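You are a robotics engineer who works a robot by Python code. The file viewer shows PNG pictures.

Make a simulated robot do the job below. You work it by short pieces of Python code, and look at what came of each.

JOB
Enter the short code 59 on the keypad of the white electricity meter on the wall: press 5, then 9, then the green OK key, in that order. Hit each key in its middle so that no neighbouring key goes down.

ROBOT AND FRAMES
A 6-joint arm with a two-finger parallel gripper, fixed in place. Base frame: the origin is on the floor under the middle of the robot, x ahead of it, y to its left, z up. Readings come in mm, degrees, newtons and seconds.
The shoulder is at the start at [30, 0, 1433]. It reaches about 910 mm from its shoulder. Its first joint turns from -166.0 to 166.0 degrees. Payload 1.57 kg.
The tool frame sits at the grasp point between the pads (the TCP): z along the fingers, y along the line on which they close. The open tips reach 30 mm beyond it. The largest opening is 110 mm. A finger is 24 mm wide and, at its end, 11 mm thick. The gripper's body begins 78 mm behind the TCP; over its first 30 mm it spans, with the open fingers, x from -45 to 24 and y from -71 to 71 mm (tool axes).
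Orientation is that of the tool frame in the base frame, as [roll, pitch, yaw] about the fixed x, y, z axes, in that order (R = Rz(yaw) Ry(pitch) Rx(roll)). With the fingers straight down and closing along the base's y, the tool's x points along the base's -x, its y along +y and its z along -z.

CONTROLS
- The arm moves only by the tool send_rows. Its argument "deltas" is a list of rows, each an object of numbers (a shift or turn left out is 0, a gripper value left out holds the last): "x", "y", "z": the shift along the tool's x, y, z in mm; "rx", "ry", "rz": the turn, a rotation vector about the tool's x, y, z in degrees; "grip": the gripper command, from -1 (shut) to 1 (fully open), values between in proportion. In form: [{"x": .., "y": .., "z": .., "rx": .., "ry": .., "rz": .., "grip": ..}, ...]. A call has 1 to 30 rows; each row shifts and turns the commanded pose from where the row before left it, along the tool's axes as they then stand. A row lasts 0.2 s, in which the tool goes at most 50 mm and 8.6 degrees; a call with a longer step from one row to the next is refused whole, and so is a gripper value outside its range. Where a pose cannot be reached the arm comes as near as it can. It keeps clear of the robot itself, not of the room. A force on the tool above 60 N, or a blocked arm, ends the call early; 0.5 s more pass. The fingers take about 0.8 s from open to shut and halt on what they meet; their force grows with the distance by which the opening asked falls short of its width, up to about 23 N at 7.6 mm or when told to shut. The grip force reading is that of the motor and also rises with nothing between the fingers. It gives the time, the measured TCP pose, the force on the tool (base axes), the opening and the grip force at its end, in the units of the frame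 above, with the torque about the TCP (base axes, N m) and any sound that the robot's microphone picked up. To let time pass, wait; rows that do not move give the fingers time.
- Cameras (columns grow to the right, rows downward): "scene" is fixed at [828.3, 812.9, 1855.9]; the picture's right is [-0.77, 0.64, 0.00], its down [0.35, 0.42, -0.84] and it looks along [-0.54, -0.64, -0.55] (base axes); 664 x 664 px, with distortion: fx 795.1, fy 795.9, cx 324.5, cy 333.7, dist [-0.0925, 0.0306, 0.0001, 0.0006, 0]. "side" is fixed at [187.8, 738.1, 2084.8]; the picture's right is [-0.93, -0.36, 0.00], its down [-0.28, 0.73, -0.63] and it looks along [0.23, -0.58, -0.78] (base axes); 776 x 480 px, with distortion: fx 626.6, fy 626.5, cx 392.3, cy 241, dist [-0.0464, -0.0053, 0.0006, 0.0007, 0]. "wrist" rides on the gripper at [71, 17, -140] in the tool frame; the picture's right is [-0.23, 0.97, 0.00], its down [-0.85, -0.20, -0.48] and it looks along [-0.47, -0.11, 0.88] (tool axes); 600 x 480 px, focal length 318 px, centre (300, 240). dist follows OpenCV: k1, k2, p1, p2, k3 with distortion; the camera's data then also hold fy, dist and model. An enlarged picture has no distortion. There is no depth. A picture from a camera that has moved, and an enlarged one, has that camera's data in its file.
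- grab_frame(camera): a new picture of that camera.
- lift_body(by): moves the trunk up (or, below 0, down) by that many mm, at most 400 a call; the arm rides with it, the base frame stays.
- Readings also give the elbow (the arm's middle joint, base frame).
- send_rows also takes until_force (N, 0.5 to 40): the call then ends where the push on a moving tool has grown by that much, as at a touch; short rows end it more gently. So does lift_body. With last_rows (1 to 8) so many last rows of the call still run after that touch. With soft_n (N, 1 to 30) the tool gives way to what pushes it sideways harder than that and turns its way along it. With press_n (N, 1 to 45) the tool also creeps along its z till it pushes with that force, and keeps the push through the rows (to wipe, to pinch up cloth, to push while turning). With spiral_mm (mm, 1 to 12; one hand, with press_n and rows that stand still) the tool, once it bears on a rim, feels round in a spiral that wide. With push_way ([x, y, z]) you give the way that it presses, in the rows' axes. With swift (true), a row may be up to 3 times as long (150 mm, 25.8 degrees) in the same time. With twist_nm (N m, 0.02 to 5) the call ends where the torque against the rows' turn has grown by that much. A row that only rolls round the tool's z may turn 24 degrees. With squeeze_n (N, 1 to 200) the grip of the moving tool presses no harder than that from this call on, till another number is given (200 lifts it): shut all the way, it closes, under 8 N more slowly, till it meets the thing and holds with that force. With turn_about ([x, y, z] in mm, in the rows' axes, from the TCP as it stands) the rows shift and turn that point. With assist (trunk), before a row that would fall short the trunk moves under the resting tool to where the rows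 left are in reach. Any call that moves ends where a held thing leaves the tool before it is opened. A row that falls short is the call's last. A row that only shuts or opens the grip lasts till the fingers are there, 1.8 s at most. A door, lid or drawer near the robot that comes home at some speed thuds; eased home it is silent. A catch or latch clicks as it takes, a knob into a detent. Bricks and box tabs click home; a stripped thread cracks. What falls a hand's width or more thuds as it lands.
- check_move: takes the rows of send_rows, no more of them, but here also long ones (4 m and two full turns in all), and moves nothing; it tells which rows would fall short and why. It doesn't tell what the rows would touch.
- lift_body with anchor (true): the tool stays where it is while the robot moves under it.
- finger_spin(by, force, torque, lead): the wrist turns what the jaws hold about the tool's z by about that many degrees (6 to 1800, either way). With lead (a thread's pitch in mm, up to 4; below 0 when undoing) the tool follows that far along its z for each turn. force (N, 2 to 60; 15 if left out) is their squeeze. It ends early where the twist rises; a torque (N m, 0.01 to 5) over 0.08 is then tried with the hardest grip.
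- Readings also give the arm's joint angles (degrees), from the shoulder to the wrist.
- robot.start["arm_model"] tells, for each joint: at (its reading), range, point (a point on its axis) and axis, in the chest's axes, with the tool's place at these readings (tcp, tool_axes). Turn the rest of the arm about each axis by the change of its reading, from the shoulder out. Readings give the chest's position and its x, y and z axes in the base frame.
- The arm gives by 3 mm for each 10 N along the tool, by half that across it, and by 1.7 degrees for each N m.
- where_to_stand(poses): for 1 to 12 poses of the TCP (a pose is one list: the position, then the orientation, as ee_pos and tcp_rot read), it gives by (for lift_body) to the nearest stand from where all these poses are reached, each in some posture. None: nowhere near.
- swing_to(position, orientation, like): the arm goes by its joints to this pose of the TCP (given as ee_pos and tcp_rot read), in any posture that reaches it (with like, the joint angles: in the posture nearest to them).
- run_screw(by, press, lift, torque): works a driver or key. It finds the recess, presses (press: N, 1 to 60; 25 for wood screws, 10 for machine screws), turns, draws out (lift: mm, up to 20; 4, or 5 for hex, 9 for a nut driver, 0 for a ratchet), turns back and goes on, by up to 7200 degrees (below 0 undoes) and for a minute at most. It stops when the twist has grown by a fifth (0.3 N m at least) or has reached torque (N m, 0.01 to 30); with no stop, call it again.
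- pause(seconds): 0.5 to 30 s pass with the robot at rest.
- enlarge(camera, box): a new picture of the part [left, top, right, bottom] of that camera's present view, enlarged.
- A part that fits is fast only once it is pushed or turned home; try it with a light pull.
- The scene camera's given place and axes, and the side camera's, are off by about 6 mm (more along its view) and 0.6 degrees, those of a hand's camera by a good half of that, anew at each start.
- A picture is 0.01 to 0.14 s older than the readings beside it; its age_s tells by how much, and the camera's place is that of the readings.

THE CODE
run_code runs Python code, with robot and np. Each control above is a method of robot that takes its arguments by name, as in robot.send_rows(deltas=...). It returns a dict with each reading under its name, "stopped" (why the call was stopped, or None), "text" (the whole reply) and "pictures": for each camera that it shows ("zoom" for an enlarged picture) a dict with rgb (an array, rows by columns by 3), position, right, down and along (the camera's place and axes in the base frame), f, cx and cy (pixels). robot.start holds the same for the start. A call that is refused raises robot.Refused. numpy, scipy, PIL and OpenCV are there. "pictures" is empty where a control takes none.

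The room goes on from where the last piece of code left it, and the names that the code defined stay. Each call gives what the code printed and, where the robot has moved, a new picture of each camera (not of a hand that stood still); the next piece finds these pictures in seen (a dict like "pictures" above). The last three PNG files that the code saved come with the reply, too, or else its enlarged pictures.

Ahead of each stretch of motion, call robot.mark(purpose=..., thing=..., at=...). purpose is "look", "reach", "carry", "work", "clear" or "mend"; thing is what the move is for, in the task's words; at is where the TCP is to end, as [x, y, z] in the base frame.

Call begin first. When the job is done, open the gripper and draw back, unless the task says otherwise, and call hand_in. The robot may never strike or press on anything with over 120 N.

Request:
begin()

```text
The code runs in /workdir/runs/start0.
time: 0.0
ee_pos: [68.3, 317.5, 1579.0]
tcp_rot: [179.9, 0.0, -180.0]
force: [-0.2, 0.0, 0.1]
ft_torque: [-0.01, -0.01, -0.03]
finger_gap: 109.9
finger_force: 0.1
joint angles: [-82.9, -5.3, 0.0, 93.7, -36.4, 111.7, 46.5]
elbow: [30.8, 5.9, 1777.8]
trunk travel left (down, up): [-426.0, 164.0]
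chest position: [0.1, -0.1, 1433.6]
chest axes: [[1.0, 0.0004, 0.0], [-0.0004, 1.0, 0.0], [0.0, 0.0, 1.0]]
at 0 s; pictures: scene, wrist, side
```

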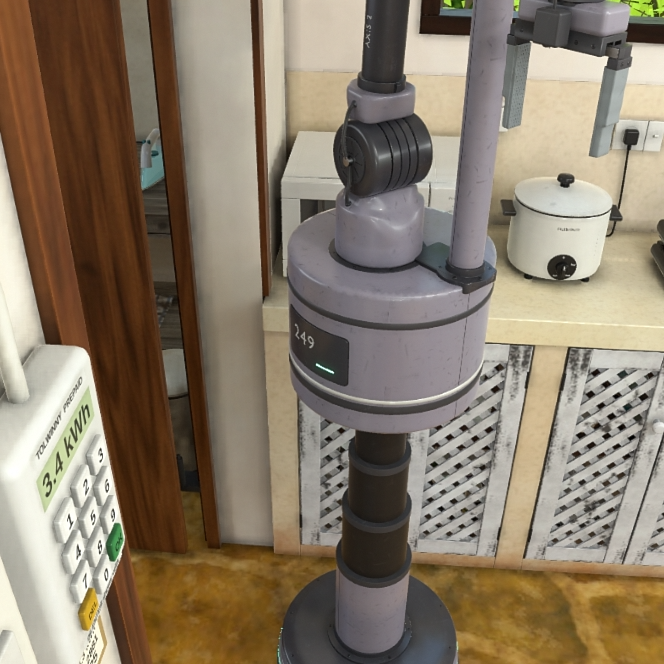

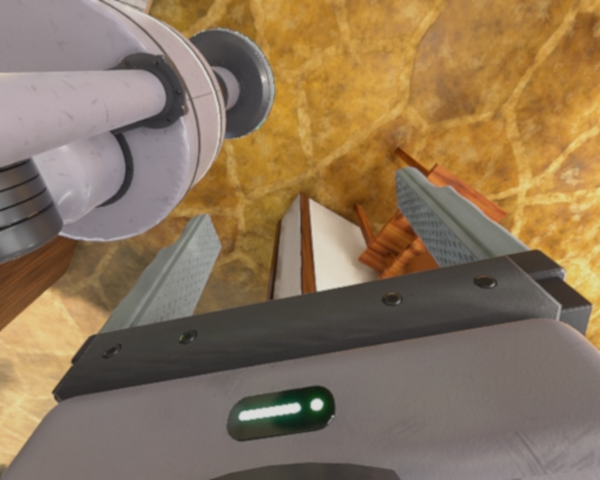

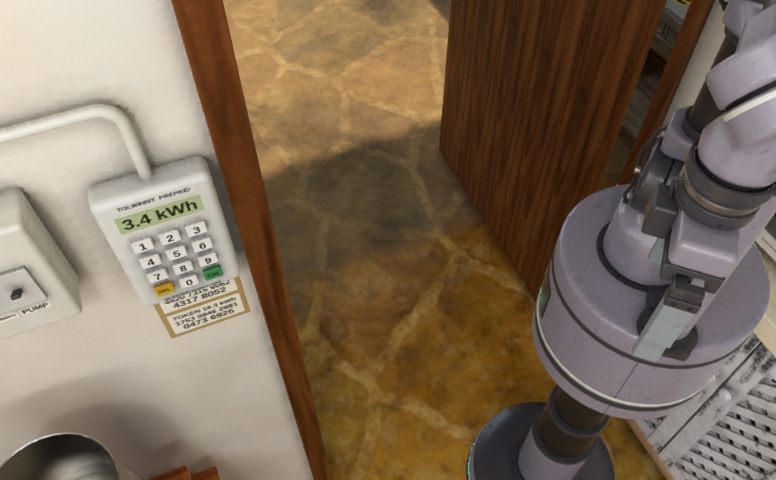

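```python
print(robot.start.keys())
print(robot.start['arm_model'])
for c,p in robot.start['pictures'].items(): print(c,{k:v for k,v in p.items() if k!='rgb'})
z1=robot.enlarge(camera='scene',box=[0,420,200,640]); print(z1['text'])
z2=robot.enlarge(camera='side',box=[110,185,240,315]); print(z2['text'])
for z in (z1,z2):
    p=z['pictures']['zoom']; print(p['rgb'].shape,{k:v for k,v in p.items() if k!='rgb'})
```

```text
dict_keys(['stopped', 'text', 'time', 'ee_pos', 'tcp_rot', 'force', 'ft_torque', 'finger_gap', 'finger_force', 'joint angles', 'elbow', 'trunk travel left (down, up)', 'chest position', 'chest axes', 'pictures', 'arm_model'])
{'at': [-82.91, -5.32, 0.0, 93.75, -36.4, 111.66, 46.48], 'range': [[-164.0, 164.0], [-84.0, 118.0], [0.0, 0.0], [2.0, 147.0], [-164.0, 164.0], [-164.0, 164.0], [-172.0, 172.0]], 'point': [[30.0, 0.0, -161.9], [30.0, 0.0, 0.0], [28.8, -9.4, 102.5], [30.6, 4.5, 345.1], [43.0, 104.1, 384.4], [69.6, 317.8, 390.3], [69.6, 317.8, 320.3]], 'axis': [[0.0, 0.0, -1.0], [-0.9923, 0.1235, 0.0], [0.0, 0.0, 0.0], [-0.9923, 0.1235, 0.0], [0.1234, 0.992, 0.0274], [-0.6282, 0.5962, -0.4999], [0.0003, 0.0008, -1.0]], 'slides': [False, False, False, False, False, False, False], 'tcp': [69.6, 318.0, 147.3], 'tool_axes': [[-1.0, -0.0007, -0.0003], [-0.0007, 1.0, 0.0008], [0.0003, 0.0008, -1.0]]}
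scene {'position': array([ 828.3,  812.9, 1855.9]), 'right': array([-0.7662,  0.6426,  0.    ]), 'down': array([ 0.3511,  0.4186, -0.8376]), 'along': array([-0.5382, -0.6417, -0.5463]), 'f': 795.1, 'cx': 324.5, 'cy': 333.7, 'fy': 795.9, 'dist': array([-0.0925,  0.0306,  0.0001,  0.0006,  0.    ]), 'model': 'radial', 'age_s': 0.063}
wrist {'position': array([  -2.5,  334.2, 1720.5]), 'right': array([0.2271, 0.9739, 0.0019]), 'down': array([ 0.8546, -0.2002,  0.4791]), 'along': array([ 0.467 , -0.1072, -0.8777]), 'f': 317.9, 'cx': 300.0, 'cy': 240.0, 'age_s': 0.037}
side {'position': array([ 187.8,  738.1, 2084.8]), 'right': array([-0.9314, -0.3641,  0.    ]), 'down': array([-0.2838,  0.726 , -0.6264]), 'along': array([ 0.2281, -0.5834, -0.7795]), 'f': 626.6, 'cx': 392.3, 'cy': 241.0, 'fy': 626.5, 'dist': array([-0.0464, -0.0053,  0.0006,  0.0007,  0.    ]), 'model': 'radial', 'age_s': 0.052}
2.91 times; it has an f, cx and cy of its own
3.66 times; it has an f, cx and cy of its own
(664, 664, 3) {'position': array([ 828.3,  812.9, 1855.9]), 'right': array([-0.7662,  0.6426,  0.    ]), 'down': array([ 0.3511,  0.4186, -0.8376]), 'along': array([-0.5382, -0.6417, -0.5463]), 'f': 2314.0, 'cx': 999.7, 'cy': -252.0, 'age_s': 0.063}
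(481, 776, 3) {'position': array([ 187.8,  738.1, 2084.8]), 'right': array([-0.9314, -0.3641,  0.    ]), 'down': array([-0.2838,  0.726 , -0.6264]), 'along': array([ 0.2281, -0.5834, -0.7795]), 'f': 2292.5, 'cx': 1189.8, 'cy': 207.4, 'age_s': 0.052}
at 0 s; pictures: 002_zoom.png, 003_zoom.png
```

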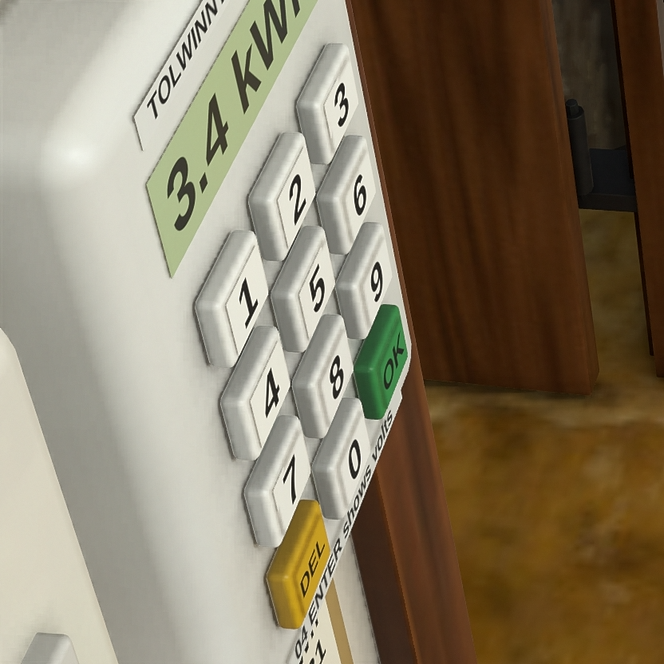

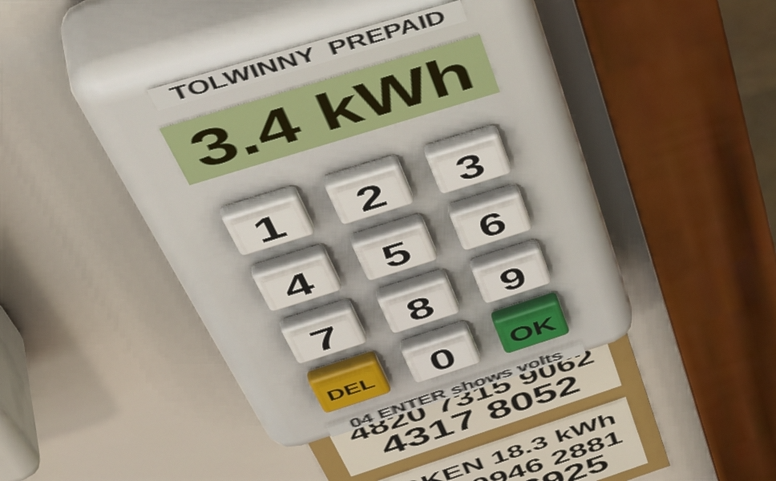

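```python
np.set_printoptions(precision=2,suppress=True)
pa=z1['pictures']['zoom']; pb=z2['pictures']['zoom']
A={'1':(248,302),'2':(297,199),'3':(342,104),'4':(272,393),'5':(317,289),'6':(360,194),'7':(291,479),'8':(337,377),'9':(377,283),'D':(313,568),'0':(354,460),'K':(394,365)}
B={'1':(270,229),'2':(371,198),'3':(470,166),'4':(299,285),'5':(396,254),'6':(492,223),'7':(323,338),'8':(420,308),'9':(512,278),'D':(351,389),'0':(442,359),'K':(532,329)}
def ray(p,u,v):
    d=p['along']+p['right']*(u-p['cx'])/p['f']+p['down']*(v-p['cy'])/p['f']
    return p['position'],d/np.linalg.norm(d)
def tri(rays):
    M=np.zeros((3,3));b=np.zeros(3)
    for o,d in rays:
        P=np.eye(3)-np.outer(d,d);M+=P;b+=P@o
    x=np.linalg.solve(M,b)
    return x,[np.linalg.norm(np.cross(x-o,d)) for o,d in rays]
K={}
for k in A:
    K[k],e=tri([ray(pa,*A[k]),ray(pb,*B[k])]);print(k,K[k],np.array(e))
P=np.array(list(K.values()));c=P.mean(0)
u,s,vt=np.linalg.svd(P-c);print(c,s,vt)
G=np.array([[1,i%3-1,i//3-1] for i in range(12)])
co=np.linalg.lstsq(G,P,rcond=None)[0];print(co,np.linalg.norm(co,axis=1))
```

```text
1 [ 705.09  365.61 1408.41] [1.67 1.67]
2 [ 678.52  338.81 1408.21] [1.76 1.76]
3 [ 651.73  311.88 1408.68] [1.66 1.66]
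4 [ 704.7   365.5  1373.58] [1.81 1.81]
5 [ 678.48  338.61 1373.38] [1.93 1.93]
6 [ 651.75  311.67 1373.33] [1.78 1.78]
7 [ 705.23  365.95 1339.41] [2.3 2.3]
8 [ 678.46  338.53 1337.5 ] [1.92 1.92]
9 [ 652.19  311.73 1336.92] [1.74 1.74]
D [ 705.37  365.14 1301.28] [1.82 1.82]
0 [ 678.81  338.34 1301.56] [2.14 2.14]
K [ 652.14  311.52 1300.92] [1.68 1.68]
[ 678.54  338.61 1355.26] [138.3  106.99   0.48] [[ 0.01  0.01  1.  ]
 [ 0.7   0.71 -0.01]
 [-0.71  0.7  -0.  ]]
[[ 678.47  338.67 1373.12]
 [ -26.57  -26.93   -0.35]
 [   0.13   -0.11  -35.7 ]] [1568.59   37.83   35.7 ]
at 0 s; pictures: none, as the robot has not moved
```

```python
from scipy.spatial.transform import Rotation as Rot, Slerp
from scipy.optimize import least_squares
am=robot.start['arm_model']
q0=np.array(am['at']);pts=np.array(am['point']);axs=np.array(am['axis']);rng=np.array(am['range'])
chest=np.array(robot.start['chest position'])
def fk(q,all=False):
    R=np.eye(3);t=np.zeros(3);J=[]
    for i in range(7):
        J.append(R@pts[i]+t+chest)
        if i==2: continue
        Ri=Rot.from_rotvec(axs[i]/np.linalg.norm(axs[i])*np.radians(q[i]-q0[i])).as_matrix()
        t=t+R@(pts[i]-Ri@pts[i]);R=R@Ri
    p=R@np.array(am['tcp'])+t+chest;Rt=R@np.array(am['tool_axes']).T
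    return (p,Rt,np.array(J)) if all else (p,Rt)
idx=[0,1,3,4,5,6]
def ik(p,R,qs):
    def f(x):
        q=np.zeros(7);q[idx]=x;pp,RR=fk(q)
        return np.r_[pp-p,200*Rot.from_matrix(RR@R.T).as_rotvec()]
    s=least_squares(f,np.clip(np.array(qs)[idx],rng[idx,0]+.01,rng[idx,1]-.01),bounds=(rng[idx,0],rng[idx,1]))
    q=np.zeros(7);q[idx]=s.x;return q,np.linalg.norm(s.fun)
right=co[1].copy();right[2]=0;right/=np.linalg.norm(right);up=np.array([0,0,1.]);nin=np.cross(up,right);print(right,nin)
def ori(lean,roll):
    z=nin*np.cos(np.radians(lean))-right*np.sin(np.radians(lean));x=-up;y=np.cross(z,x)
    return np.c_[x,y,z]@Rot.from_euler('z',roll,degrees=True).as_matrix()
def eul(R): return Rot.from_matrix(R).as_euler('xyz',degrees=True)
import warnings;warnings.simplefilter('ignore')
for lean in (0,10,15,20,25):
  for roll in (0,):
    R=ori(lean,roll)
    for k,so in (('5',60),('5',20),('5',-4),('K',20),('K',-4)):
        p=K[k]-nin*so-30*R[:,2];q,e=ik(p,R,q0);print(lean,roll,k,so,q,round(e,1))
    print(robot.where_to_stand(poses=[list(K[k]-nin*so-30*R[:,2])+list(eul(R)) for k,so in (('5',40),('5',-4),('K',20),('K',-4))])['text'])
z3=robot.enlarge(camera='scene',box=[480,0,660,180])
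```

```text
[-0.7  -0.71  0.  ] [ 0.71 -0.7   0.  ]
0 0 5 60 [ -54.54   88.8     0.     12.65 -126.28  113.61   64.12] 27.8
0 0 5 20 [ -51.18   88.84    0.     12.65 -124.97  109.92   66.01] 24.5
0 0 5 -4 [ -49.15   88.85    0.     12.65 -124.15  107.52   67.21] 23.2
0 0 K 20 [ -51.43   95.25    0.     12.65 -126.73  115.49   69.57] 7.3
0 0 K -4 [ -49.33   95.28    0.     12.65 -126.01  113.     70.89] 6.0
by: None
10 0 5 60 [ -54.6    83.32    0.     24.81 -125.01  108.44   73.36] 0.0
10 0 5 20 [ -51.13   80.17    0.     31.47 -124.2   103.99   79.06] 0.0
10 0 5 -4 [ -49.02   79.24    0.     33.43 -123.89  101.39   81.37] 0.0
10 0 K 20 [ -51.46   78.13    0.     50.14 -125.63  105.19   95.14] 0.0
10 0 K -4 [ -49.22   77.65    0.     51.21 -125.97  102.84   96.93] 0.0
by: None
15 0 5 60 [ -54.47   73.49    0.     45.72 -124.76  102.35   87.47] 0.0
15 0 5 20 [ -50.87   72.13    0.     48.66 -124.95   98.3    91.08] 0.0
15 0 5 -4 [ -48.69   71.66    0.     49.67 -125.16   95.9    92.85] 0.0
15 0 K 20 [ -51.2    73.39    0.     61.06 -127.48  100.47  103.8 ] 0.0
15 0 K -4 [ -48.87   73.05    0.     61.85 -128.25   98.35  105.41] 0.0
by: None
20 0 5 60 [ -54.15   67.91    0.     57.83 -126.13   97.05   96.76] 0.0
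20 0 5 20 [ -50.4    66.96    0.     59.93 -127.06   93.33   99.91] 0.0
20 0 5 -4 [ -48.13   66.64    0.     60.62 -127.66   91.09  101.52] 0.0
20 0 K 20 [ -50.71   69.69    0.     69.89 -130.58   96.59  111.21] 0.0
20 0 K -4 [ -48.29   69.45    0.     70.49 -131.74   94.67  112.71] 0.0
by: -100.0
25 0 5 60 [ -53.6    63.65    0.     67.25 -128.74   92.44  104.57] 0.0
25 0 5 20 [ -49.7    62.92    0.     68.87 -130.3    89.    107.51] 0.0
25 0 5 -4 [ -47.34   62.71    0.     69.35 -131.27   86.91  109.07] 0.0
25 0 K 20 [ -49.97   66.66    0.     77.41 -134.77   93.49  117.82] 0.0
25 0 K -4 [ -47.45   66.49    0.     77.85 -136.26   91.76  119.25] 0.0
by: -100.0
at 0 s; pictures: scene, wrist, side, 009_zoom.png
```

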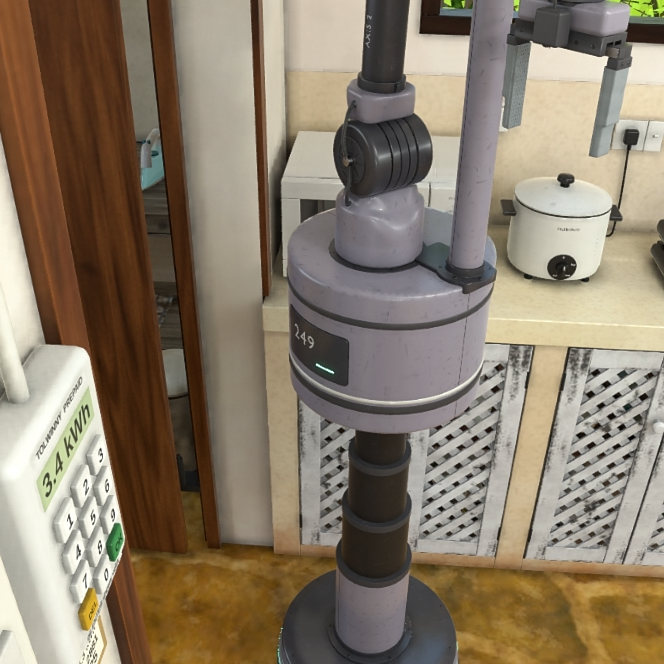

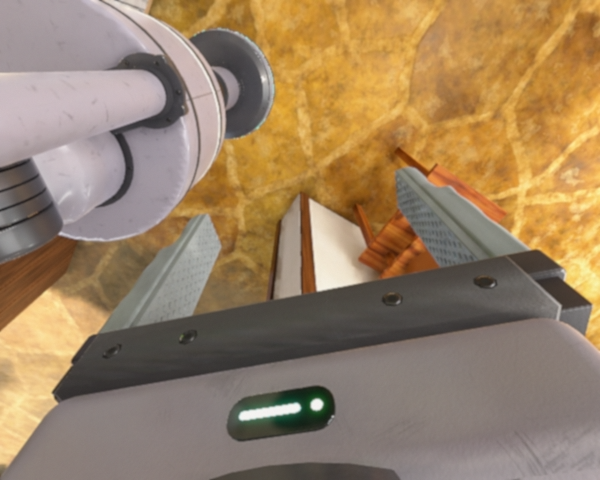

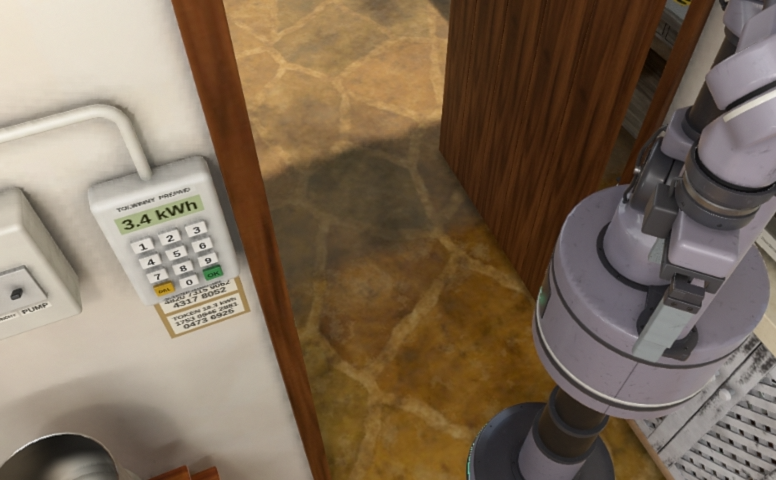

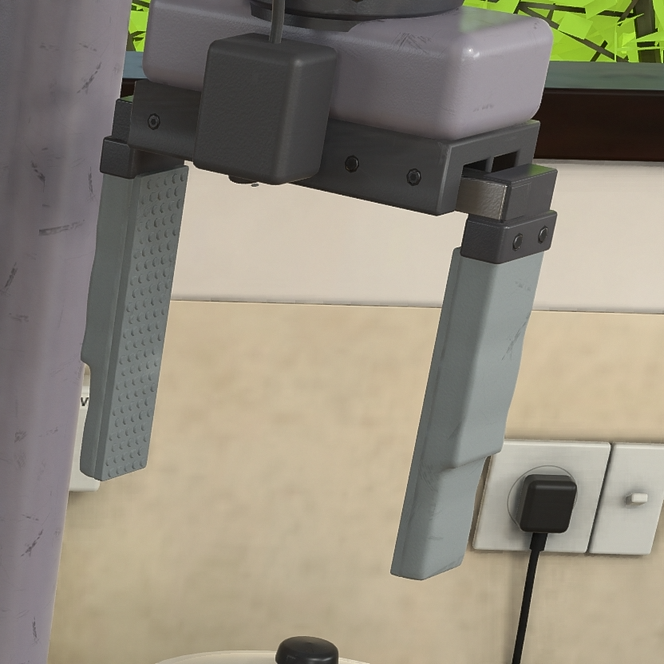

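```python
def pose(r): return np.array(r['ee_pos'],float),Rot.from_euler('xyz',r['tcp_rot'],degrees=True).as_matrix()
def rows_from(p,R,poses):
    out=[]
    for pp,RR in poses:
        d=R.T@(pp-p);w=Rot.from_matrix(R.T@RR).as_rotvec(degrees=True)
        out.append(dict(zip(('x','y','z','rx','ry','rz'),map(float,np.r_[d,w]))));p,R=pp,RR
    return out
p0,R0=pose(robot.start)
def tcp_for(pt,R,so): return pt-nin*so-R@np.array([0,-9.,30])
for lean in (12,15,18,20,25):
    R=ori(lean,0)
    ps=[(tcp_for(K[k],R,so),R) for k,so in (('5',70),('5',15),('5',-6),('9',15),('9',-6),('K',15),('K',-6),('K',80))]
    print(lean,robot.check_move(deltas=rows_from(p0,R0,ps))['text'])
print(R)
```

```text
12 every row is in reach
15 every row is in reach
18 every row is in reach
20 every row is in reach
25 every row is in reach
[[ 0.    0.34  0.94]
 [ 0.    0.94 -0.34]
 [-1.    0.    0.  ]]
at 0 s; pictures: scene, wrist, side
```

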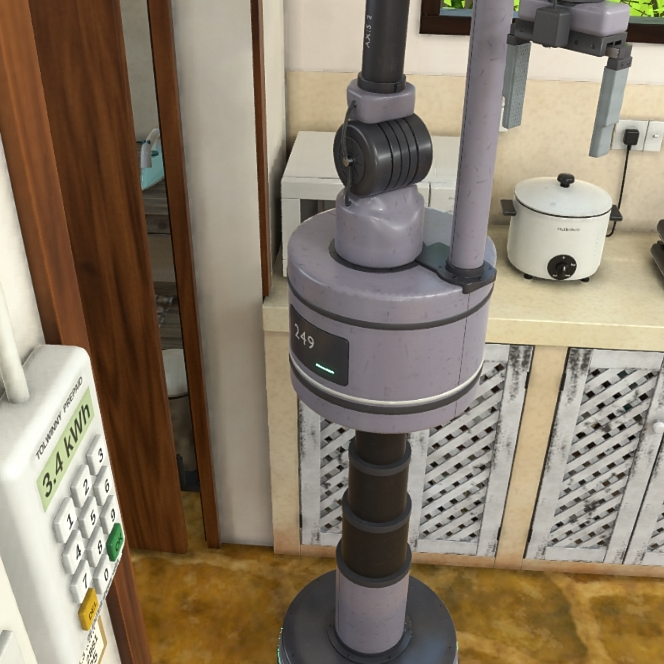

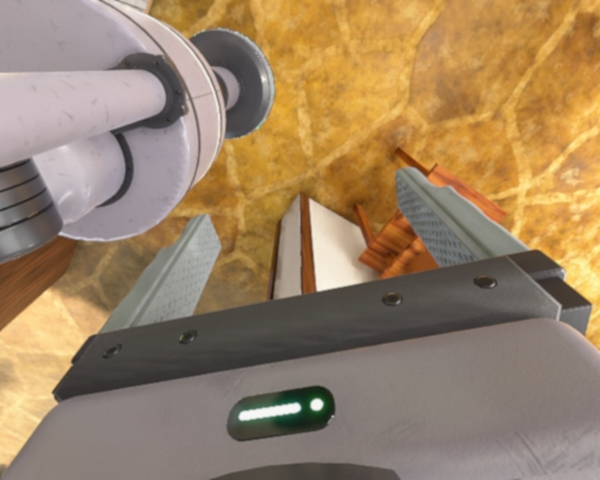

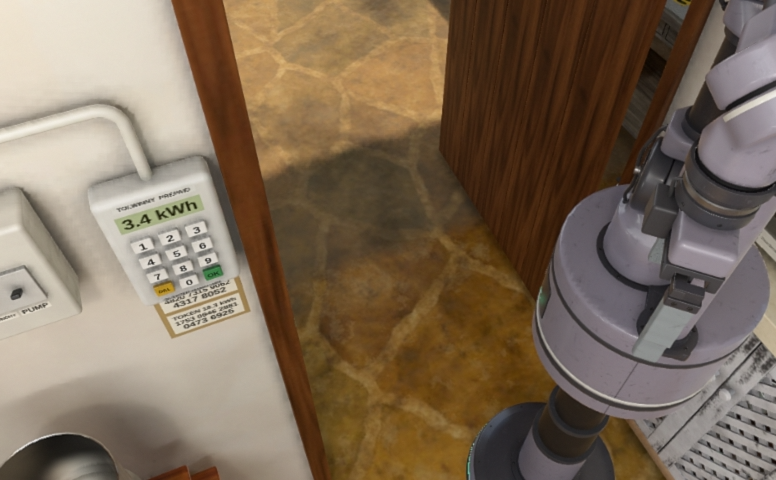

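```python
RT=ori(15,0)
p1=tcp_for(K['5'],RT,70)
N=20
v=np.minimum(np.minimum(np.arange(1,N+1),np.arange(N,0,-1)),4.);s=np.cumsum(v)/v.sum()
sl=Slerp([0,1],Rot.from_matrix([R0,RT]))
pc=(p0+p1)/2+np.array([40,70,-30])
path=[((1-t)**2*p0+2*t*(1-t)*pc+t*t*p1,sl(min(t,1)).as_matrix()) for t in s]
q=q0
for p,R in path:
    q,e=ik(p,R,q);J=fk(q,True)[2]
    print(p,q,round(e,1),'clear',((K['5']-np.array([J[3],J[5],p+30*R[:,2]]))@nin).round())
rows=rows_from(p0,R0,path)
print(max(np.linalg.norm([r['x'],r['y'],r['z']]) for r in rows),max(np.linalg.norm([r['rx'],r['ry'],r['rz']]) for r in rows))
print(robot.check_move(deltas=rows)['text'])
```

```text
[  77.38  320.9  1575.11] [-82.6   -4.7    0.    94.18 -37.03 110.34  47.21] 0.0 clear [229. 420. 415.]
[  95.44  327.5  1567.4 ] [-81.6   -3.1    0.    94.   -38.9  108.77  47.75] 0.0 clear [234. 422. 405.]
[ 122.27  336.96 1556.03] [-80.23  -0.64   0.    93.71 -41.68 106.28  48.94] 0.0 clear [242. 424. 391.]
[ 157.56  348.73 1541.24] [-78.58   2.74   0.    93.29 -45.44 102.86  51.17] 0.0 clear [252. 427. 372.]
[ 192.29  359.52 1526.86] [-77.07   6.25   0.    92.79 -49.36  99.49  54.  ] 0.0 clear [262. 430. 352.]
[ 226.48  369.35 1512.89] [-75.66   9.9    0.    92.17 -53.54  96.34  57.34] 0.0 clear [271. 431. 332.]
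[ 260.1   378.21 1499.34] [-74.29  13.72   0.    91.37 -58.03  93.56  61.06] 0.0 clear [280. 432. 312.]
[ 293.18  386.1  1486.21] [-72.94  17.71   0.    90.33 -62.87  91.26  65.05] 0.0 clear [288. 433. 292.]
[ 325.7   393.02 1473.49] [-71.57  21.89   0.    88.99 -68.06  89.57  69.17] 0.0 clear [295. 431. 272.]
[ 357.66  398.97 1461.19] [-70.17  26.27   0.    87.29 -73.58  88.55  73.27] 0.0 clear [301. 429. 251.]
[ 389.08  403.95 1449.3 ] [-68.72  30.86   0.    85.14 -79.36  88.27  77.19] 0.0 clear [306. 425. 231.]
[ 419.94  407.96 1437.83] [-67.21  35.67   0.    82.46 -85.33  88.72  80.74] 0.0 clear [309. 419. 210.]
[ 450.24  411.01 1426.77] [-65.62  40.72   0.    79.15 -91.42  89.88  83.76] 0.0 clear [311. 412. 189.]
[ 480.    413.08 1416.13] [-63.96  46.03   0.    75.09 -97.56  91.68  86.1 ] 0.0 clear [310. 403. 168.]
[ 509.19  414.19 1405.9 ] [ -62.21   51.67    0.     70.11 -103.7    93.99   87.6 ] 0.0 clear [308. 392. 147.]
[ 537.84  414.33 1396.09] [ -60.37   57.71    0.     63.97 -109.79   96.68   88.12] 0.0 clear [304. 378. 126.]
[ 565.93  413.5  1386.69] [ -58.46   64.36    0.     56.19 -115.8    99.52   87.48] 0.0 clear [297. 363. 104.]
[ 586.64  412.24 1379.92] [ -56.97   70.01    0.     48.7  -120.21  101.57   86.  ] 0.0 clear [291. 350.  88.]
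[ 600.27  411.09 1375.53] [ -55.95   74.36    0.     42.37 -123.06  102.78   84.32] 0.0 clear [286. 341.  78.]
[ 607.03  410.43 1373.38] [ -55.43   76.85    0.     38.53 -124.42  103.29   83.15] 0.0 clear [283. 336.  72.]
40.03196400732512 5.515967194538065
every row is in reach
at 0 s; pictures: scene, wrist, side
```

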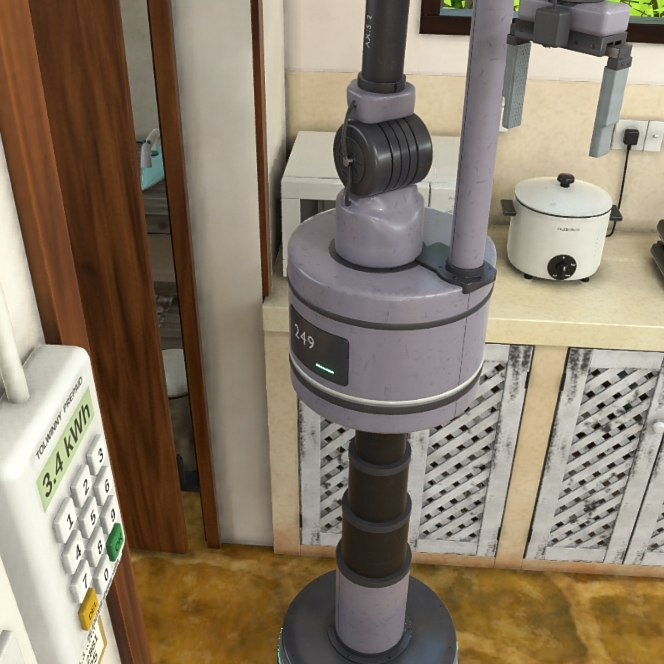

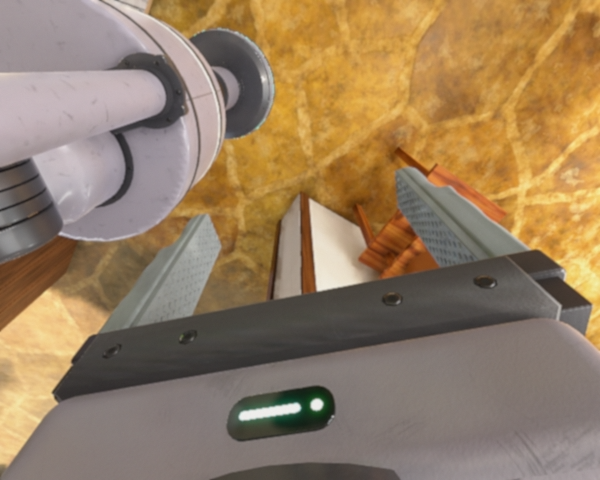

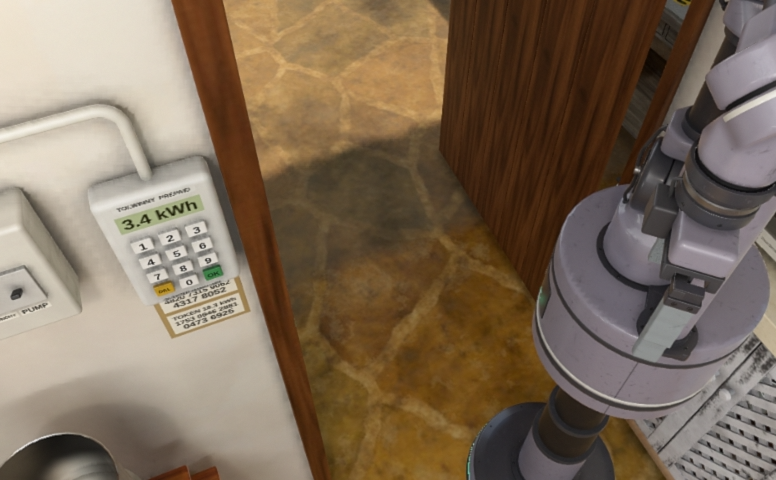

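```python
for i,r in enumerate(rows): r['grip']=float(max(-1,1-2*(i+1)/8))
robot.mark(purpose='reach',thing='key 5 of the electricity meter',at=[float(x) for x in p1])
r=robot.send_rows(deltas=rows);print(r['text']);print(p1,eul(RT))
cmd=(p1,RT)
za=robot.enlarge(camera='scene',box=[30,430,230,630])['pictures']['zoom']
zb=robot.enlarge(camera='side',box=[100,190,260,330])['pictures']['zoom']
zw=robot.enlarge(camera='wrist',box=[180,40,420,232])['pictures']['zoom']
```

```text
time: 4.5
ee_pos: [607.8, 411.2, 1374.5]
tcp_rot: [131.2, 89.9, 101.4]
force: [0.6, 0.4, -0.5]
ft_torque: [-0.01, -0.02, 0.0]
finger_gap: 0.0
finger_force: 17.2
joint angles: [-55.3, 77.4, 0.0, 37.0, -124.3, 103.3, 82.3]
elbow: [224.8, 281.7, 1469.0]
joints allow a turn about the tool's z of: [90.0, -250.0]
trunk travel left (down, up): [-426.0, 164.0]
chest position: [-0.1, -0.3, 1433.7]
chest axes: [[1.0, 0.0, 0.0002], [0.0, 1.0, 0.0002], [-0.0002, -0.0002, 1.0]]
[ 607.03  410.43 1373.38] [29.62 90.    0.  ]
at 4 s; pictures: scene, wrist, side, 020_zoom.png, 021_zoom.png, 022_zoom.png
```

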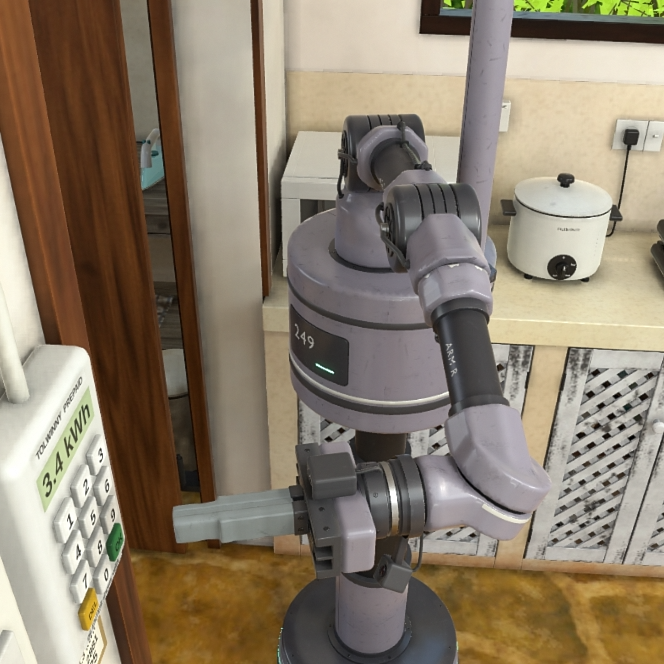

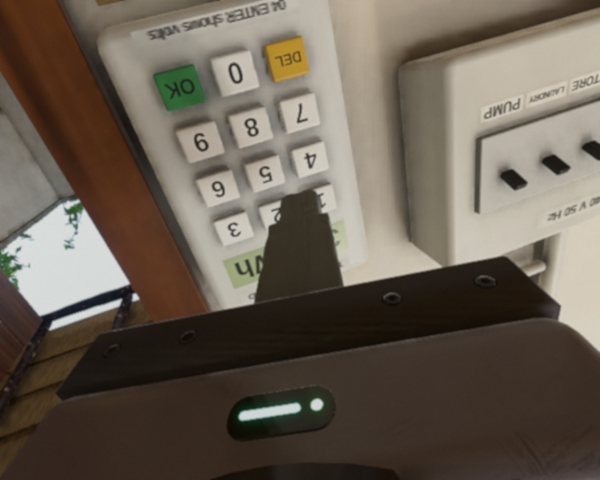

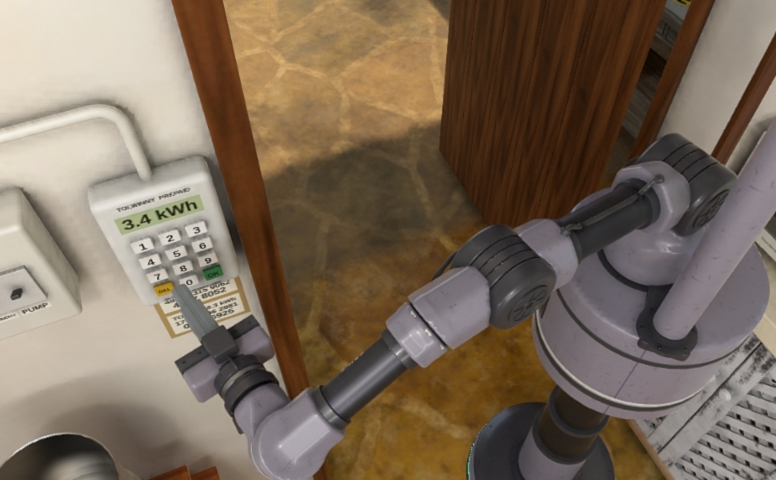

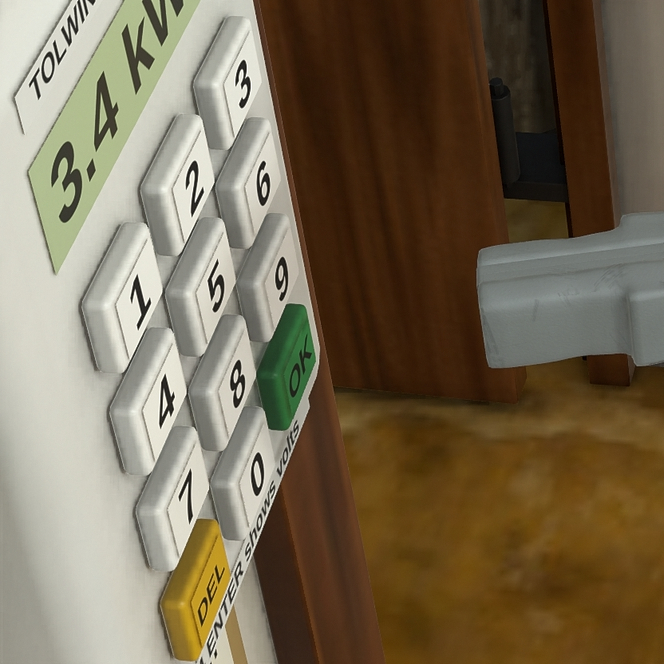

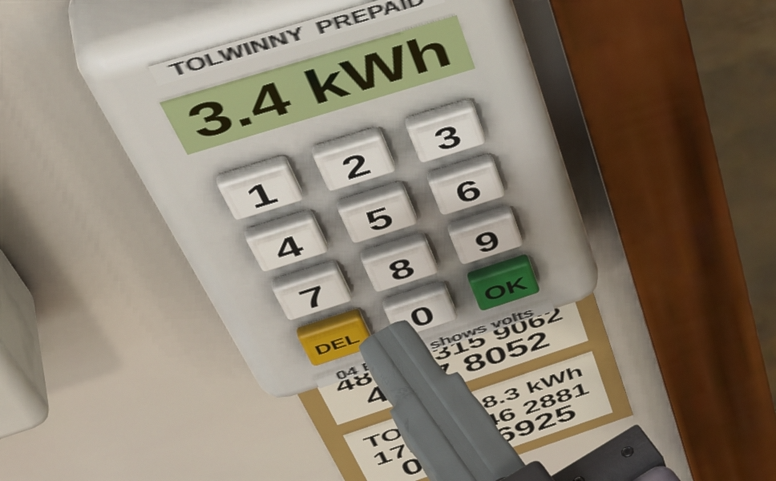

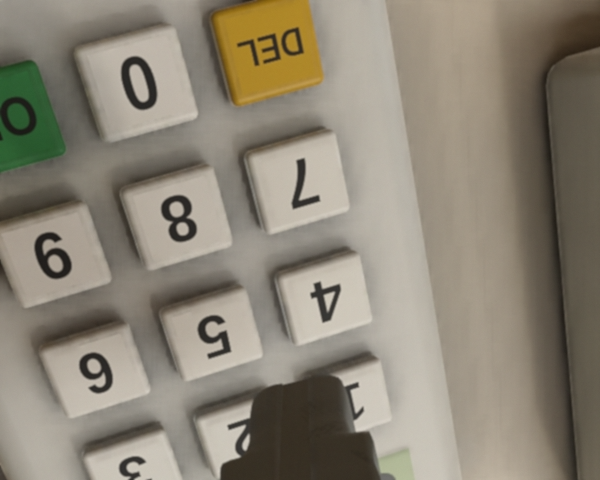

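```python
import cv2
from PIL import Image
def proj(p,X):
    d=np.atleast_2d(X)-p['position'];z=d@p['along']
    return np.c_[p['cx']+p['f']*(d@p['right'])/z,p['cy']+p['f']*(d@p['down'])/z]
pm,Rm=pose(r)
tip=np.array([[-12,-11,30],[-12,11,30],[12,11,30],[12,-11,30]])
def overlay(p,name):
    im=np.ascontiguousarray(p['rgb']).copy()
    a=proj(p,pm+tip@Rm.T);b=proj(p,pm+(tip-[0,0,30])@Rm.T)
    print(name,a.round(1).tolist())
    I=lambda x:tuple(int(round(v)) for v in x)
    for i in range(4):
        cv2.line(im,I(a[i]),I(a[(i+1)%4]),(255,0,0),1);cv2.line(im,I(a[i]),I(b[i]),(255,0,255),1)
    for k in K: cv2.circle(im,I(proj(p,K[k])[0]),3,(255,0,0),-1)
    Image.fromarray(im).save(name)
overlay(za,'oa.png');overlay(zb,'ob.png');overlay(zw,'ow.png')
W={'0':(139,83),'D':(270,47),'7':(301,183),'8':(179,218),'9':(53,256),'4':(326,300),'5':(213,336),'6':(96,373)}
for k in W:
    o,d=ray(zw,*W[k]);X=o+d*((K['5']-o)@nin)/(d@nin);print(k,X,(X-K[k])@right,(X-K[k])[2])
```

```text
oa.png [[485.4, 269.2], [487.3, 334.7], [497.3, 402.4], [495.2, 336.3]]
ob.png [[408.6, 318.8], [358.0, 347.4], [374.5, 380.9], [423.8, 352.6]]
ow.png [[268.0, 481.9], [358.2, 463.1], [337.2, 368.5], [241.7, 389.7]]
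0 [ 679.87  340.01 1296.96] -1.929433145735715 -4.605327953070173
D [ 705.65  366.14 1296.64] -0.9154515533099686 -4.6445012109873005
7 [ 705.85  366.34 1331.96] -0.718497664693286 -7.448016435148475
8 [ 679.91  340.06 1331.97] -2.10616305814023 -5.525437721007165
9 [ 653.99  313.79 1332.46] -2.723011770934139 -4.465211240126791
4 [ 705.69  366.17 1366.83] -1.1768080682576536 -6.748282115186839
5 [ 679.76  339.9  1367.25] -1.8114302823839101 -6.12287086858305
6 [ 653.82  313.62 1367.6 ] -2.8496167918631587 -5.724354986316939
at 4 s; pictures: oa.png, ob.png, ow.png
```

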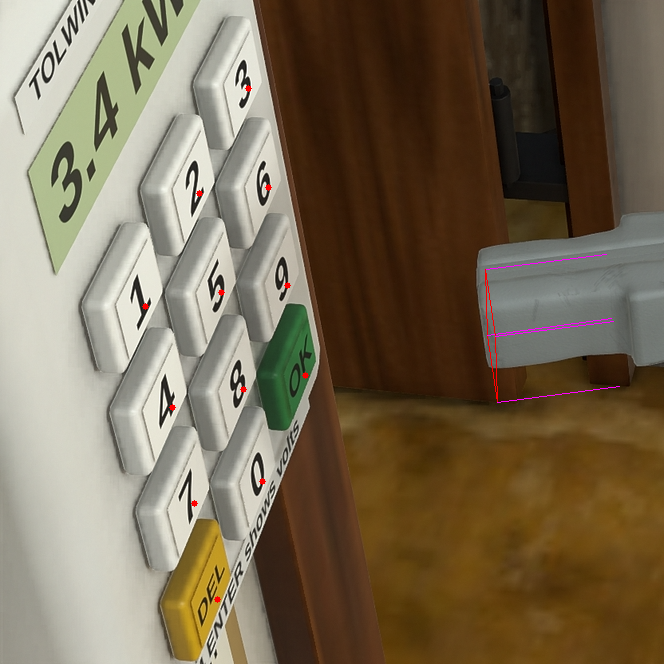

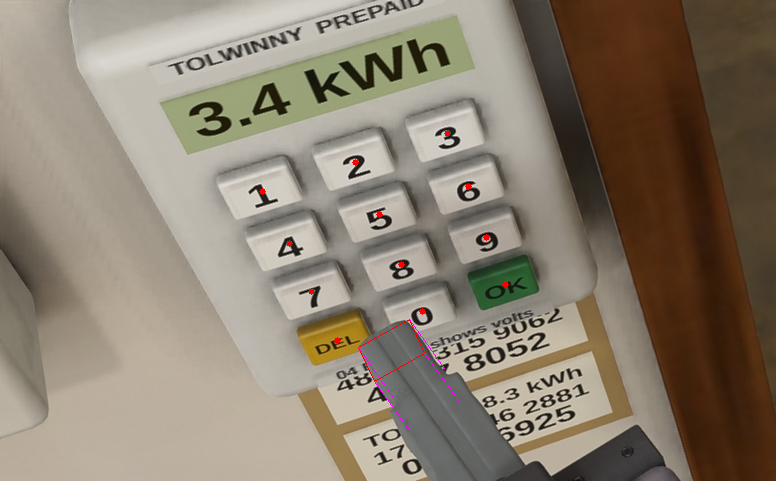

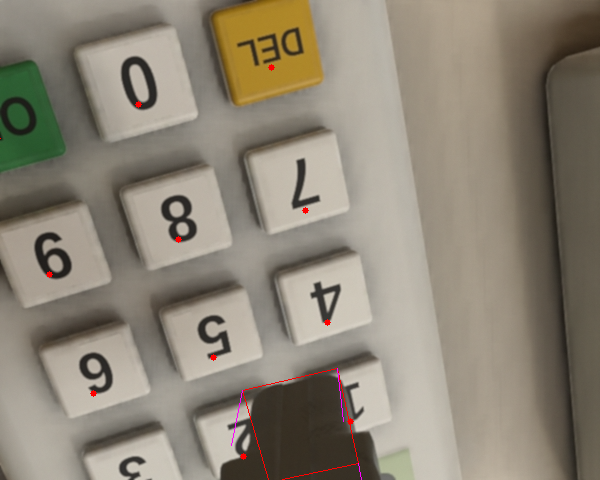

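```python
sc=pa['f']/za['f']
K2={}
for k in W:
    K2[k],e=tri([ray(pa,A[k][0]+8*sc,A[k][1]+28.5*sc),ray(pb,B[k][0],B[k][1]+1),ray(zw,W[k][0]-2,W[k][1]+1)]);print(k,K2[k],np.array(e),(K2[k]-K[k])@np.c_[right,up,nin])
order='123456789D0K'
G=np.array([[1,order.index(k)%3-1,order.index(k)//3-1] for k in K2])
co2=np.linalg.lstsq(G,np.array(list(K2.values())),rcond=None)[0];print(co2)
KK={k:np.array([1,i%3-1,i//3-1])@co2 for i,k in enumerate(order)}
for uv in [(162,312),(245,290),(262,357),(185,380)]:
    o,d=ray(zw,*uv);X=o+d*((KK['5']-o)@nin)/(d@nin);print((X-KK['5'])@np.c_[right,up])
```

```text
0 [ 680.06  339.51 1296.48] [1.49 0.94 0.65] [-1.71 -5.08  0.07]
D [ 706.57  365.89 1296.14] [1.75 0.89 1.03] [-1.38 -5.15  0.33]
7 [ 706.84  365.67 1332.49] [0.86 1.03 0.63] [-0.94 -6.91  1.34]
8 [ 679.84  339.37 1331.93] [1.34 1.21 0.22] [-1.57 -5.57  0.39]
9 [ 653.48  313.17 1332.02] [1.85 1.67 0.58] [-1.93 -4.9  -0.1 ]
4 [ 706.23  365.5  1367.37] [1.21 1.2  0.42] [-1.08 -6.2   1.09]
5 [ 679.89  339.04 1367.54] [1.2  1.16 0.1 ] [-1.29 -5.84  0.7 ]
6 [ 653.25  312.57 1367.71] [1.47 1.62 0.48] [-1.7  -5.62  0.43]
[[ 679.83  339.08 1367.61]
 [ -26.56  -26.35    0.03]
 [   0.13    0.25  -35.59]]
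[ 11.99 -11.56]
[-13.81 -10.73]
[-13.53  10.73]
[11.65 10.43]
at 4 s; pictures: none, as the robot has not moved
```

```python
TIP=np.array([0,-7.,30])
def tcp_for(pt,R,so): return pt-nin*so-R@TIP
def rel(r,k):
    p,R=pose(r);return (p+R@TIP-KK[k])@np.c_[right,up,nin]
p2=tcp_for(KK['5'],RT,14)
path=[(cmd[0]+(p2-cmd[0])*t,RT) for t in (.2,.55,.85,1)]
robot.mark(purpose='reach',thing='key 5 of the electricity meter',at=[float(x) for x in p2])
r=robot.send_rows(deltas=rows_from(*cmd,path));print(r['text']);cmd=(p2,RT);print(p2,rel(r,'5'))
def looks():
    global za,zb,zw
    za=robot.enlarge(camera='scene',box=[20,400,230,610])['pictures']['zoom']
    zb=robot.enlarge(camera='side',box=[100,180,260,320])['pictures']['zoom']
    zw=robot.enlarge(camera='wrist',box=[150,20,450,260])['pictures']['zoom']
looks()
```

```text
time: 5.7
ee_pos: [649.6, 371.2, 1368.3]
tcp_rot: [-85.1, 90.0, -114.8]
force: [-0.9, 0.2, -0.3]
ft_torque: [0.01, -0.01, -0.02]
finger_gap: 0.0
finger_force: 16.9
joint angles: [-50.2, 75.5, 0.0, 42.1, -124.3, 97.3, 88.5]
elbow: [250.0, 261.1, 1483.8]
joints allow a turn about the tool's z of: [80.0, -260.0]
trunk travel left (down, up): [-426.0, 164.0]
chest position: [0.2, -0.1, 1433.6]
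chest axes: [[1.0, 0.0, -0.0001], [0.0, 1.0, 0.0], [0.0001, 0.0, 1.0]]
[ 647.25  369.82 1367.61] [ -2.59   0.69 -13.29]
at 6 s; pictures: scene, wrist, side, 025_zoom.png, 026_zoom.png, 027_zoom.png
```

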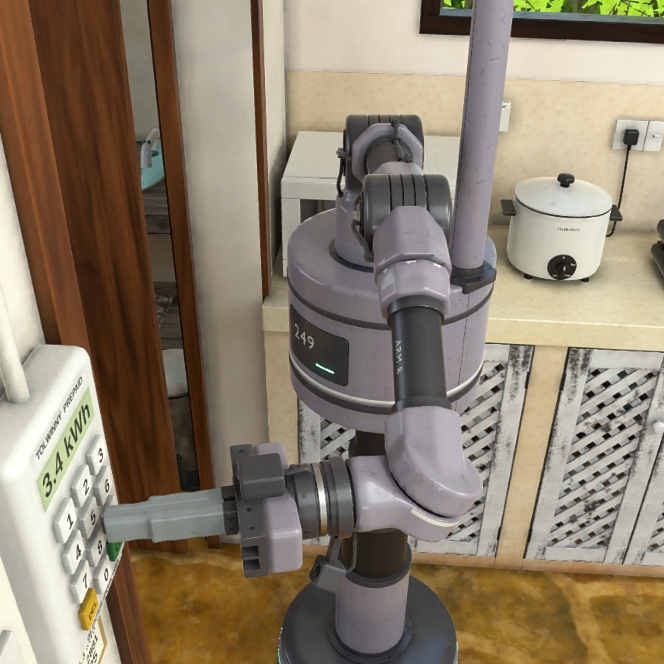

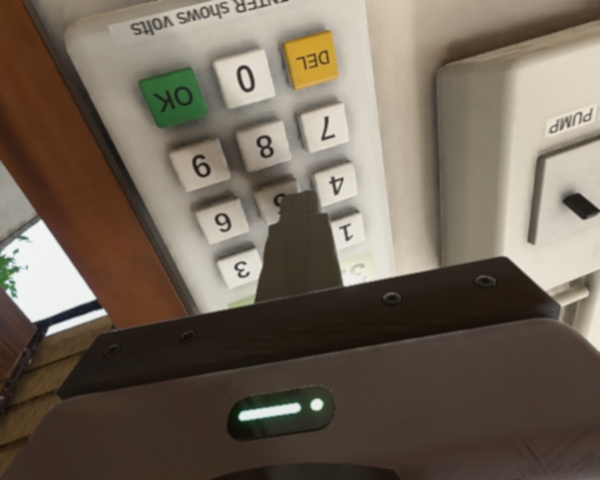

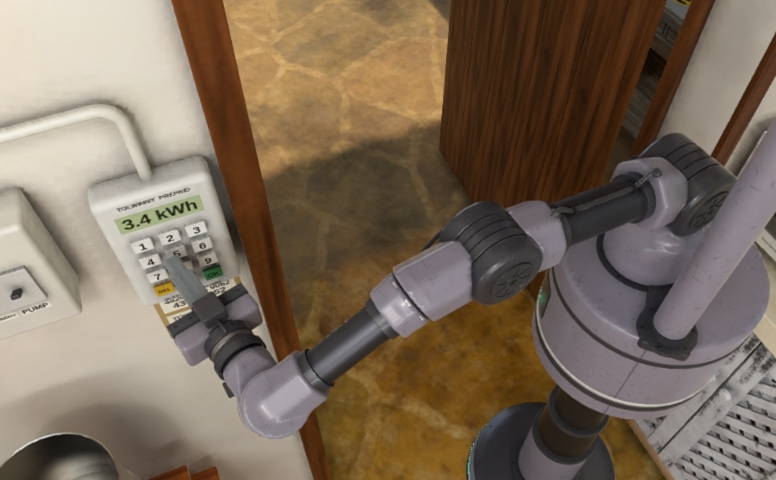

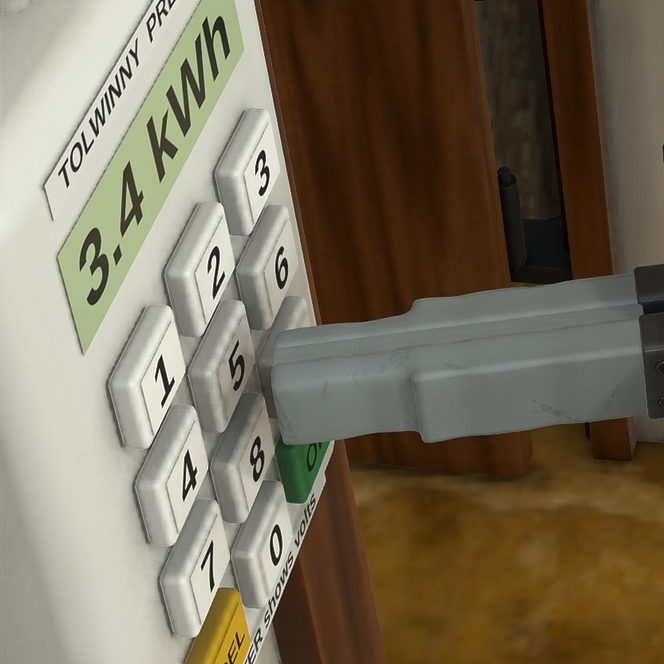

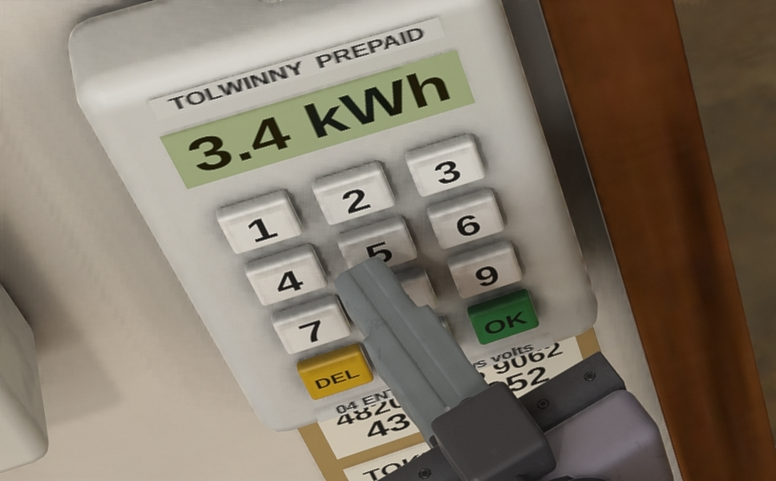

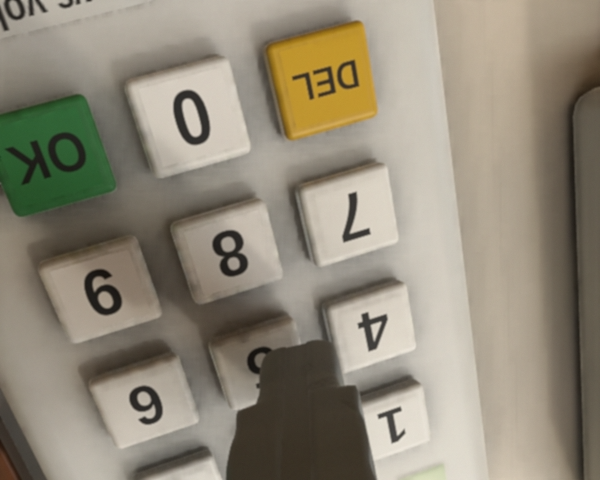

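```python
W2={'0':(191,118),'D':(325,80),'7':(352,217),'8':(230,254),'9':(103,293),'4':(372,330),'6':(146,405),'1':(392,425),'K':(48,158)}
for k in W2:
    o,d=ray(zw,W2[k][0]-1.6,W2[k][1]+.8);X=o+d*((KK['5']-o)@nin)/(d@nin);print(k,(X-KK[k])@np.c_[right,up])
pm,Rm=pose(r)
for uv in [(265,350),(300,344),(334,341)]:
    o,d=ray(zw,uv[0]-1.6,uv[1]+.8);X=o+d*((pm+30*Rm[:,2]-o)@Rm[:,2])/(d@Rm[:,2]);print(Rm.T@(X-pm),(X-KK['5'])@np.c_[right,up,nin])
```

```text
0 [0.06 0.63]
D [0.57 0.13]
7 [-0.04  0.12]
8 [-0.33  0.37]
9 [-0.85  0.75]
4 [ 0.09 -0.59]
6 [-0.99  0.29]
1 [-0.9  -1.33]
K [0.03 1.02]
[10.18 -8.21 30.  ] [ -1.42  -9.49 -12.98]
[ 9.67  1.89 30.  ] [-11.18  -8.97 -15.58]
[ 8.35 11.43 30.  ] [-20.4   -7.66 -18.04]
at 6 s; pictures: none, as the robot has not moved
```

```python
def wrows(ds):
    return [dict(zip('xyz',map(float,RT.T@d))) for d in ds]
ds=[nin*3+right*2-up*.5,nin*3+right*1.2,nin*2]+[nin*1.5]*9+[-nin*9,-nin*8]
robot.mark(purpose='work',thing='key 5 of the electricity meter',at=[float(x) for x in tcp_for(KK['5'],RT,-3)])
r=robot.send_rows(deltas=wrows(ds),until_force=5,last_rows=2);print(r['text']);print(r['stopped'],rel(r,'5'))
looks()
```

```text
time: 9.4
ee_pos: [655.0, 359.0, 1368.5]
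tcp_rot: [99.5, 89.9, 70.0]
force: [-0.1, 1.1, 0.5]
ft_torque: [0.02, 0.02, -0.01]
finger_gap: 0.0
finger_force: 17.5
joint angles: [-49.3, 74.0, 0.0, 45.5, -124.7, 96.4, 90.8]
elbow: [251.7, 258.8, 1496.1]
joints allow a turn about the tool's z of: [80.0, -260.0]
a touch in row 13; it went on from row 14
trunk travel left (down, up): [-426.0, 164.0]
chest position: [-0.2, -0.1, 1433.6]
chest axes: [[1.0, -0.0001, 0.0002], [0.0001, 1.0, 0.0], [-0.0002, 0.0, 1.0]]
heard: click
None [ 2.19  0.87 -0.88]
at 9 s; pictures: scene, wrist, side, 030_zoom.png, 031_zoom.png, 032_zoom.png
```

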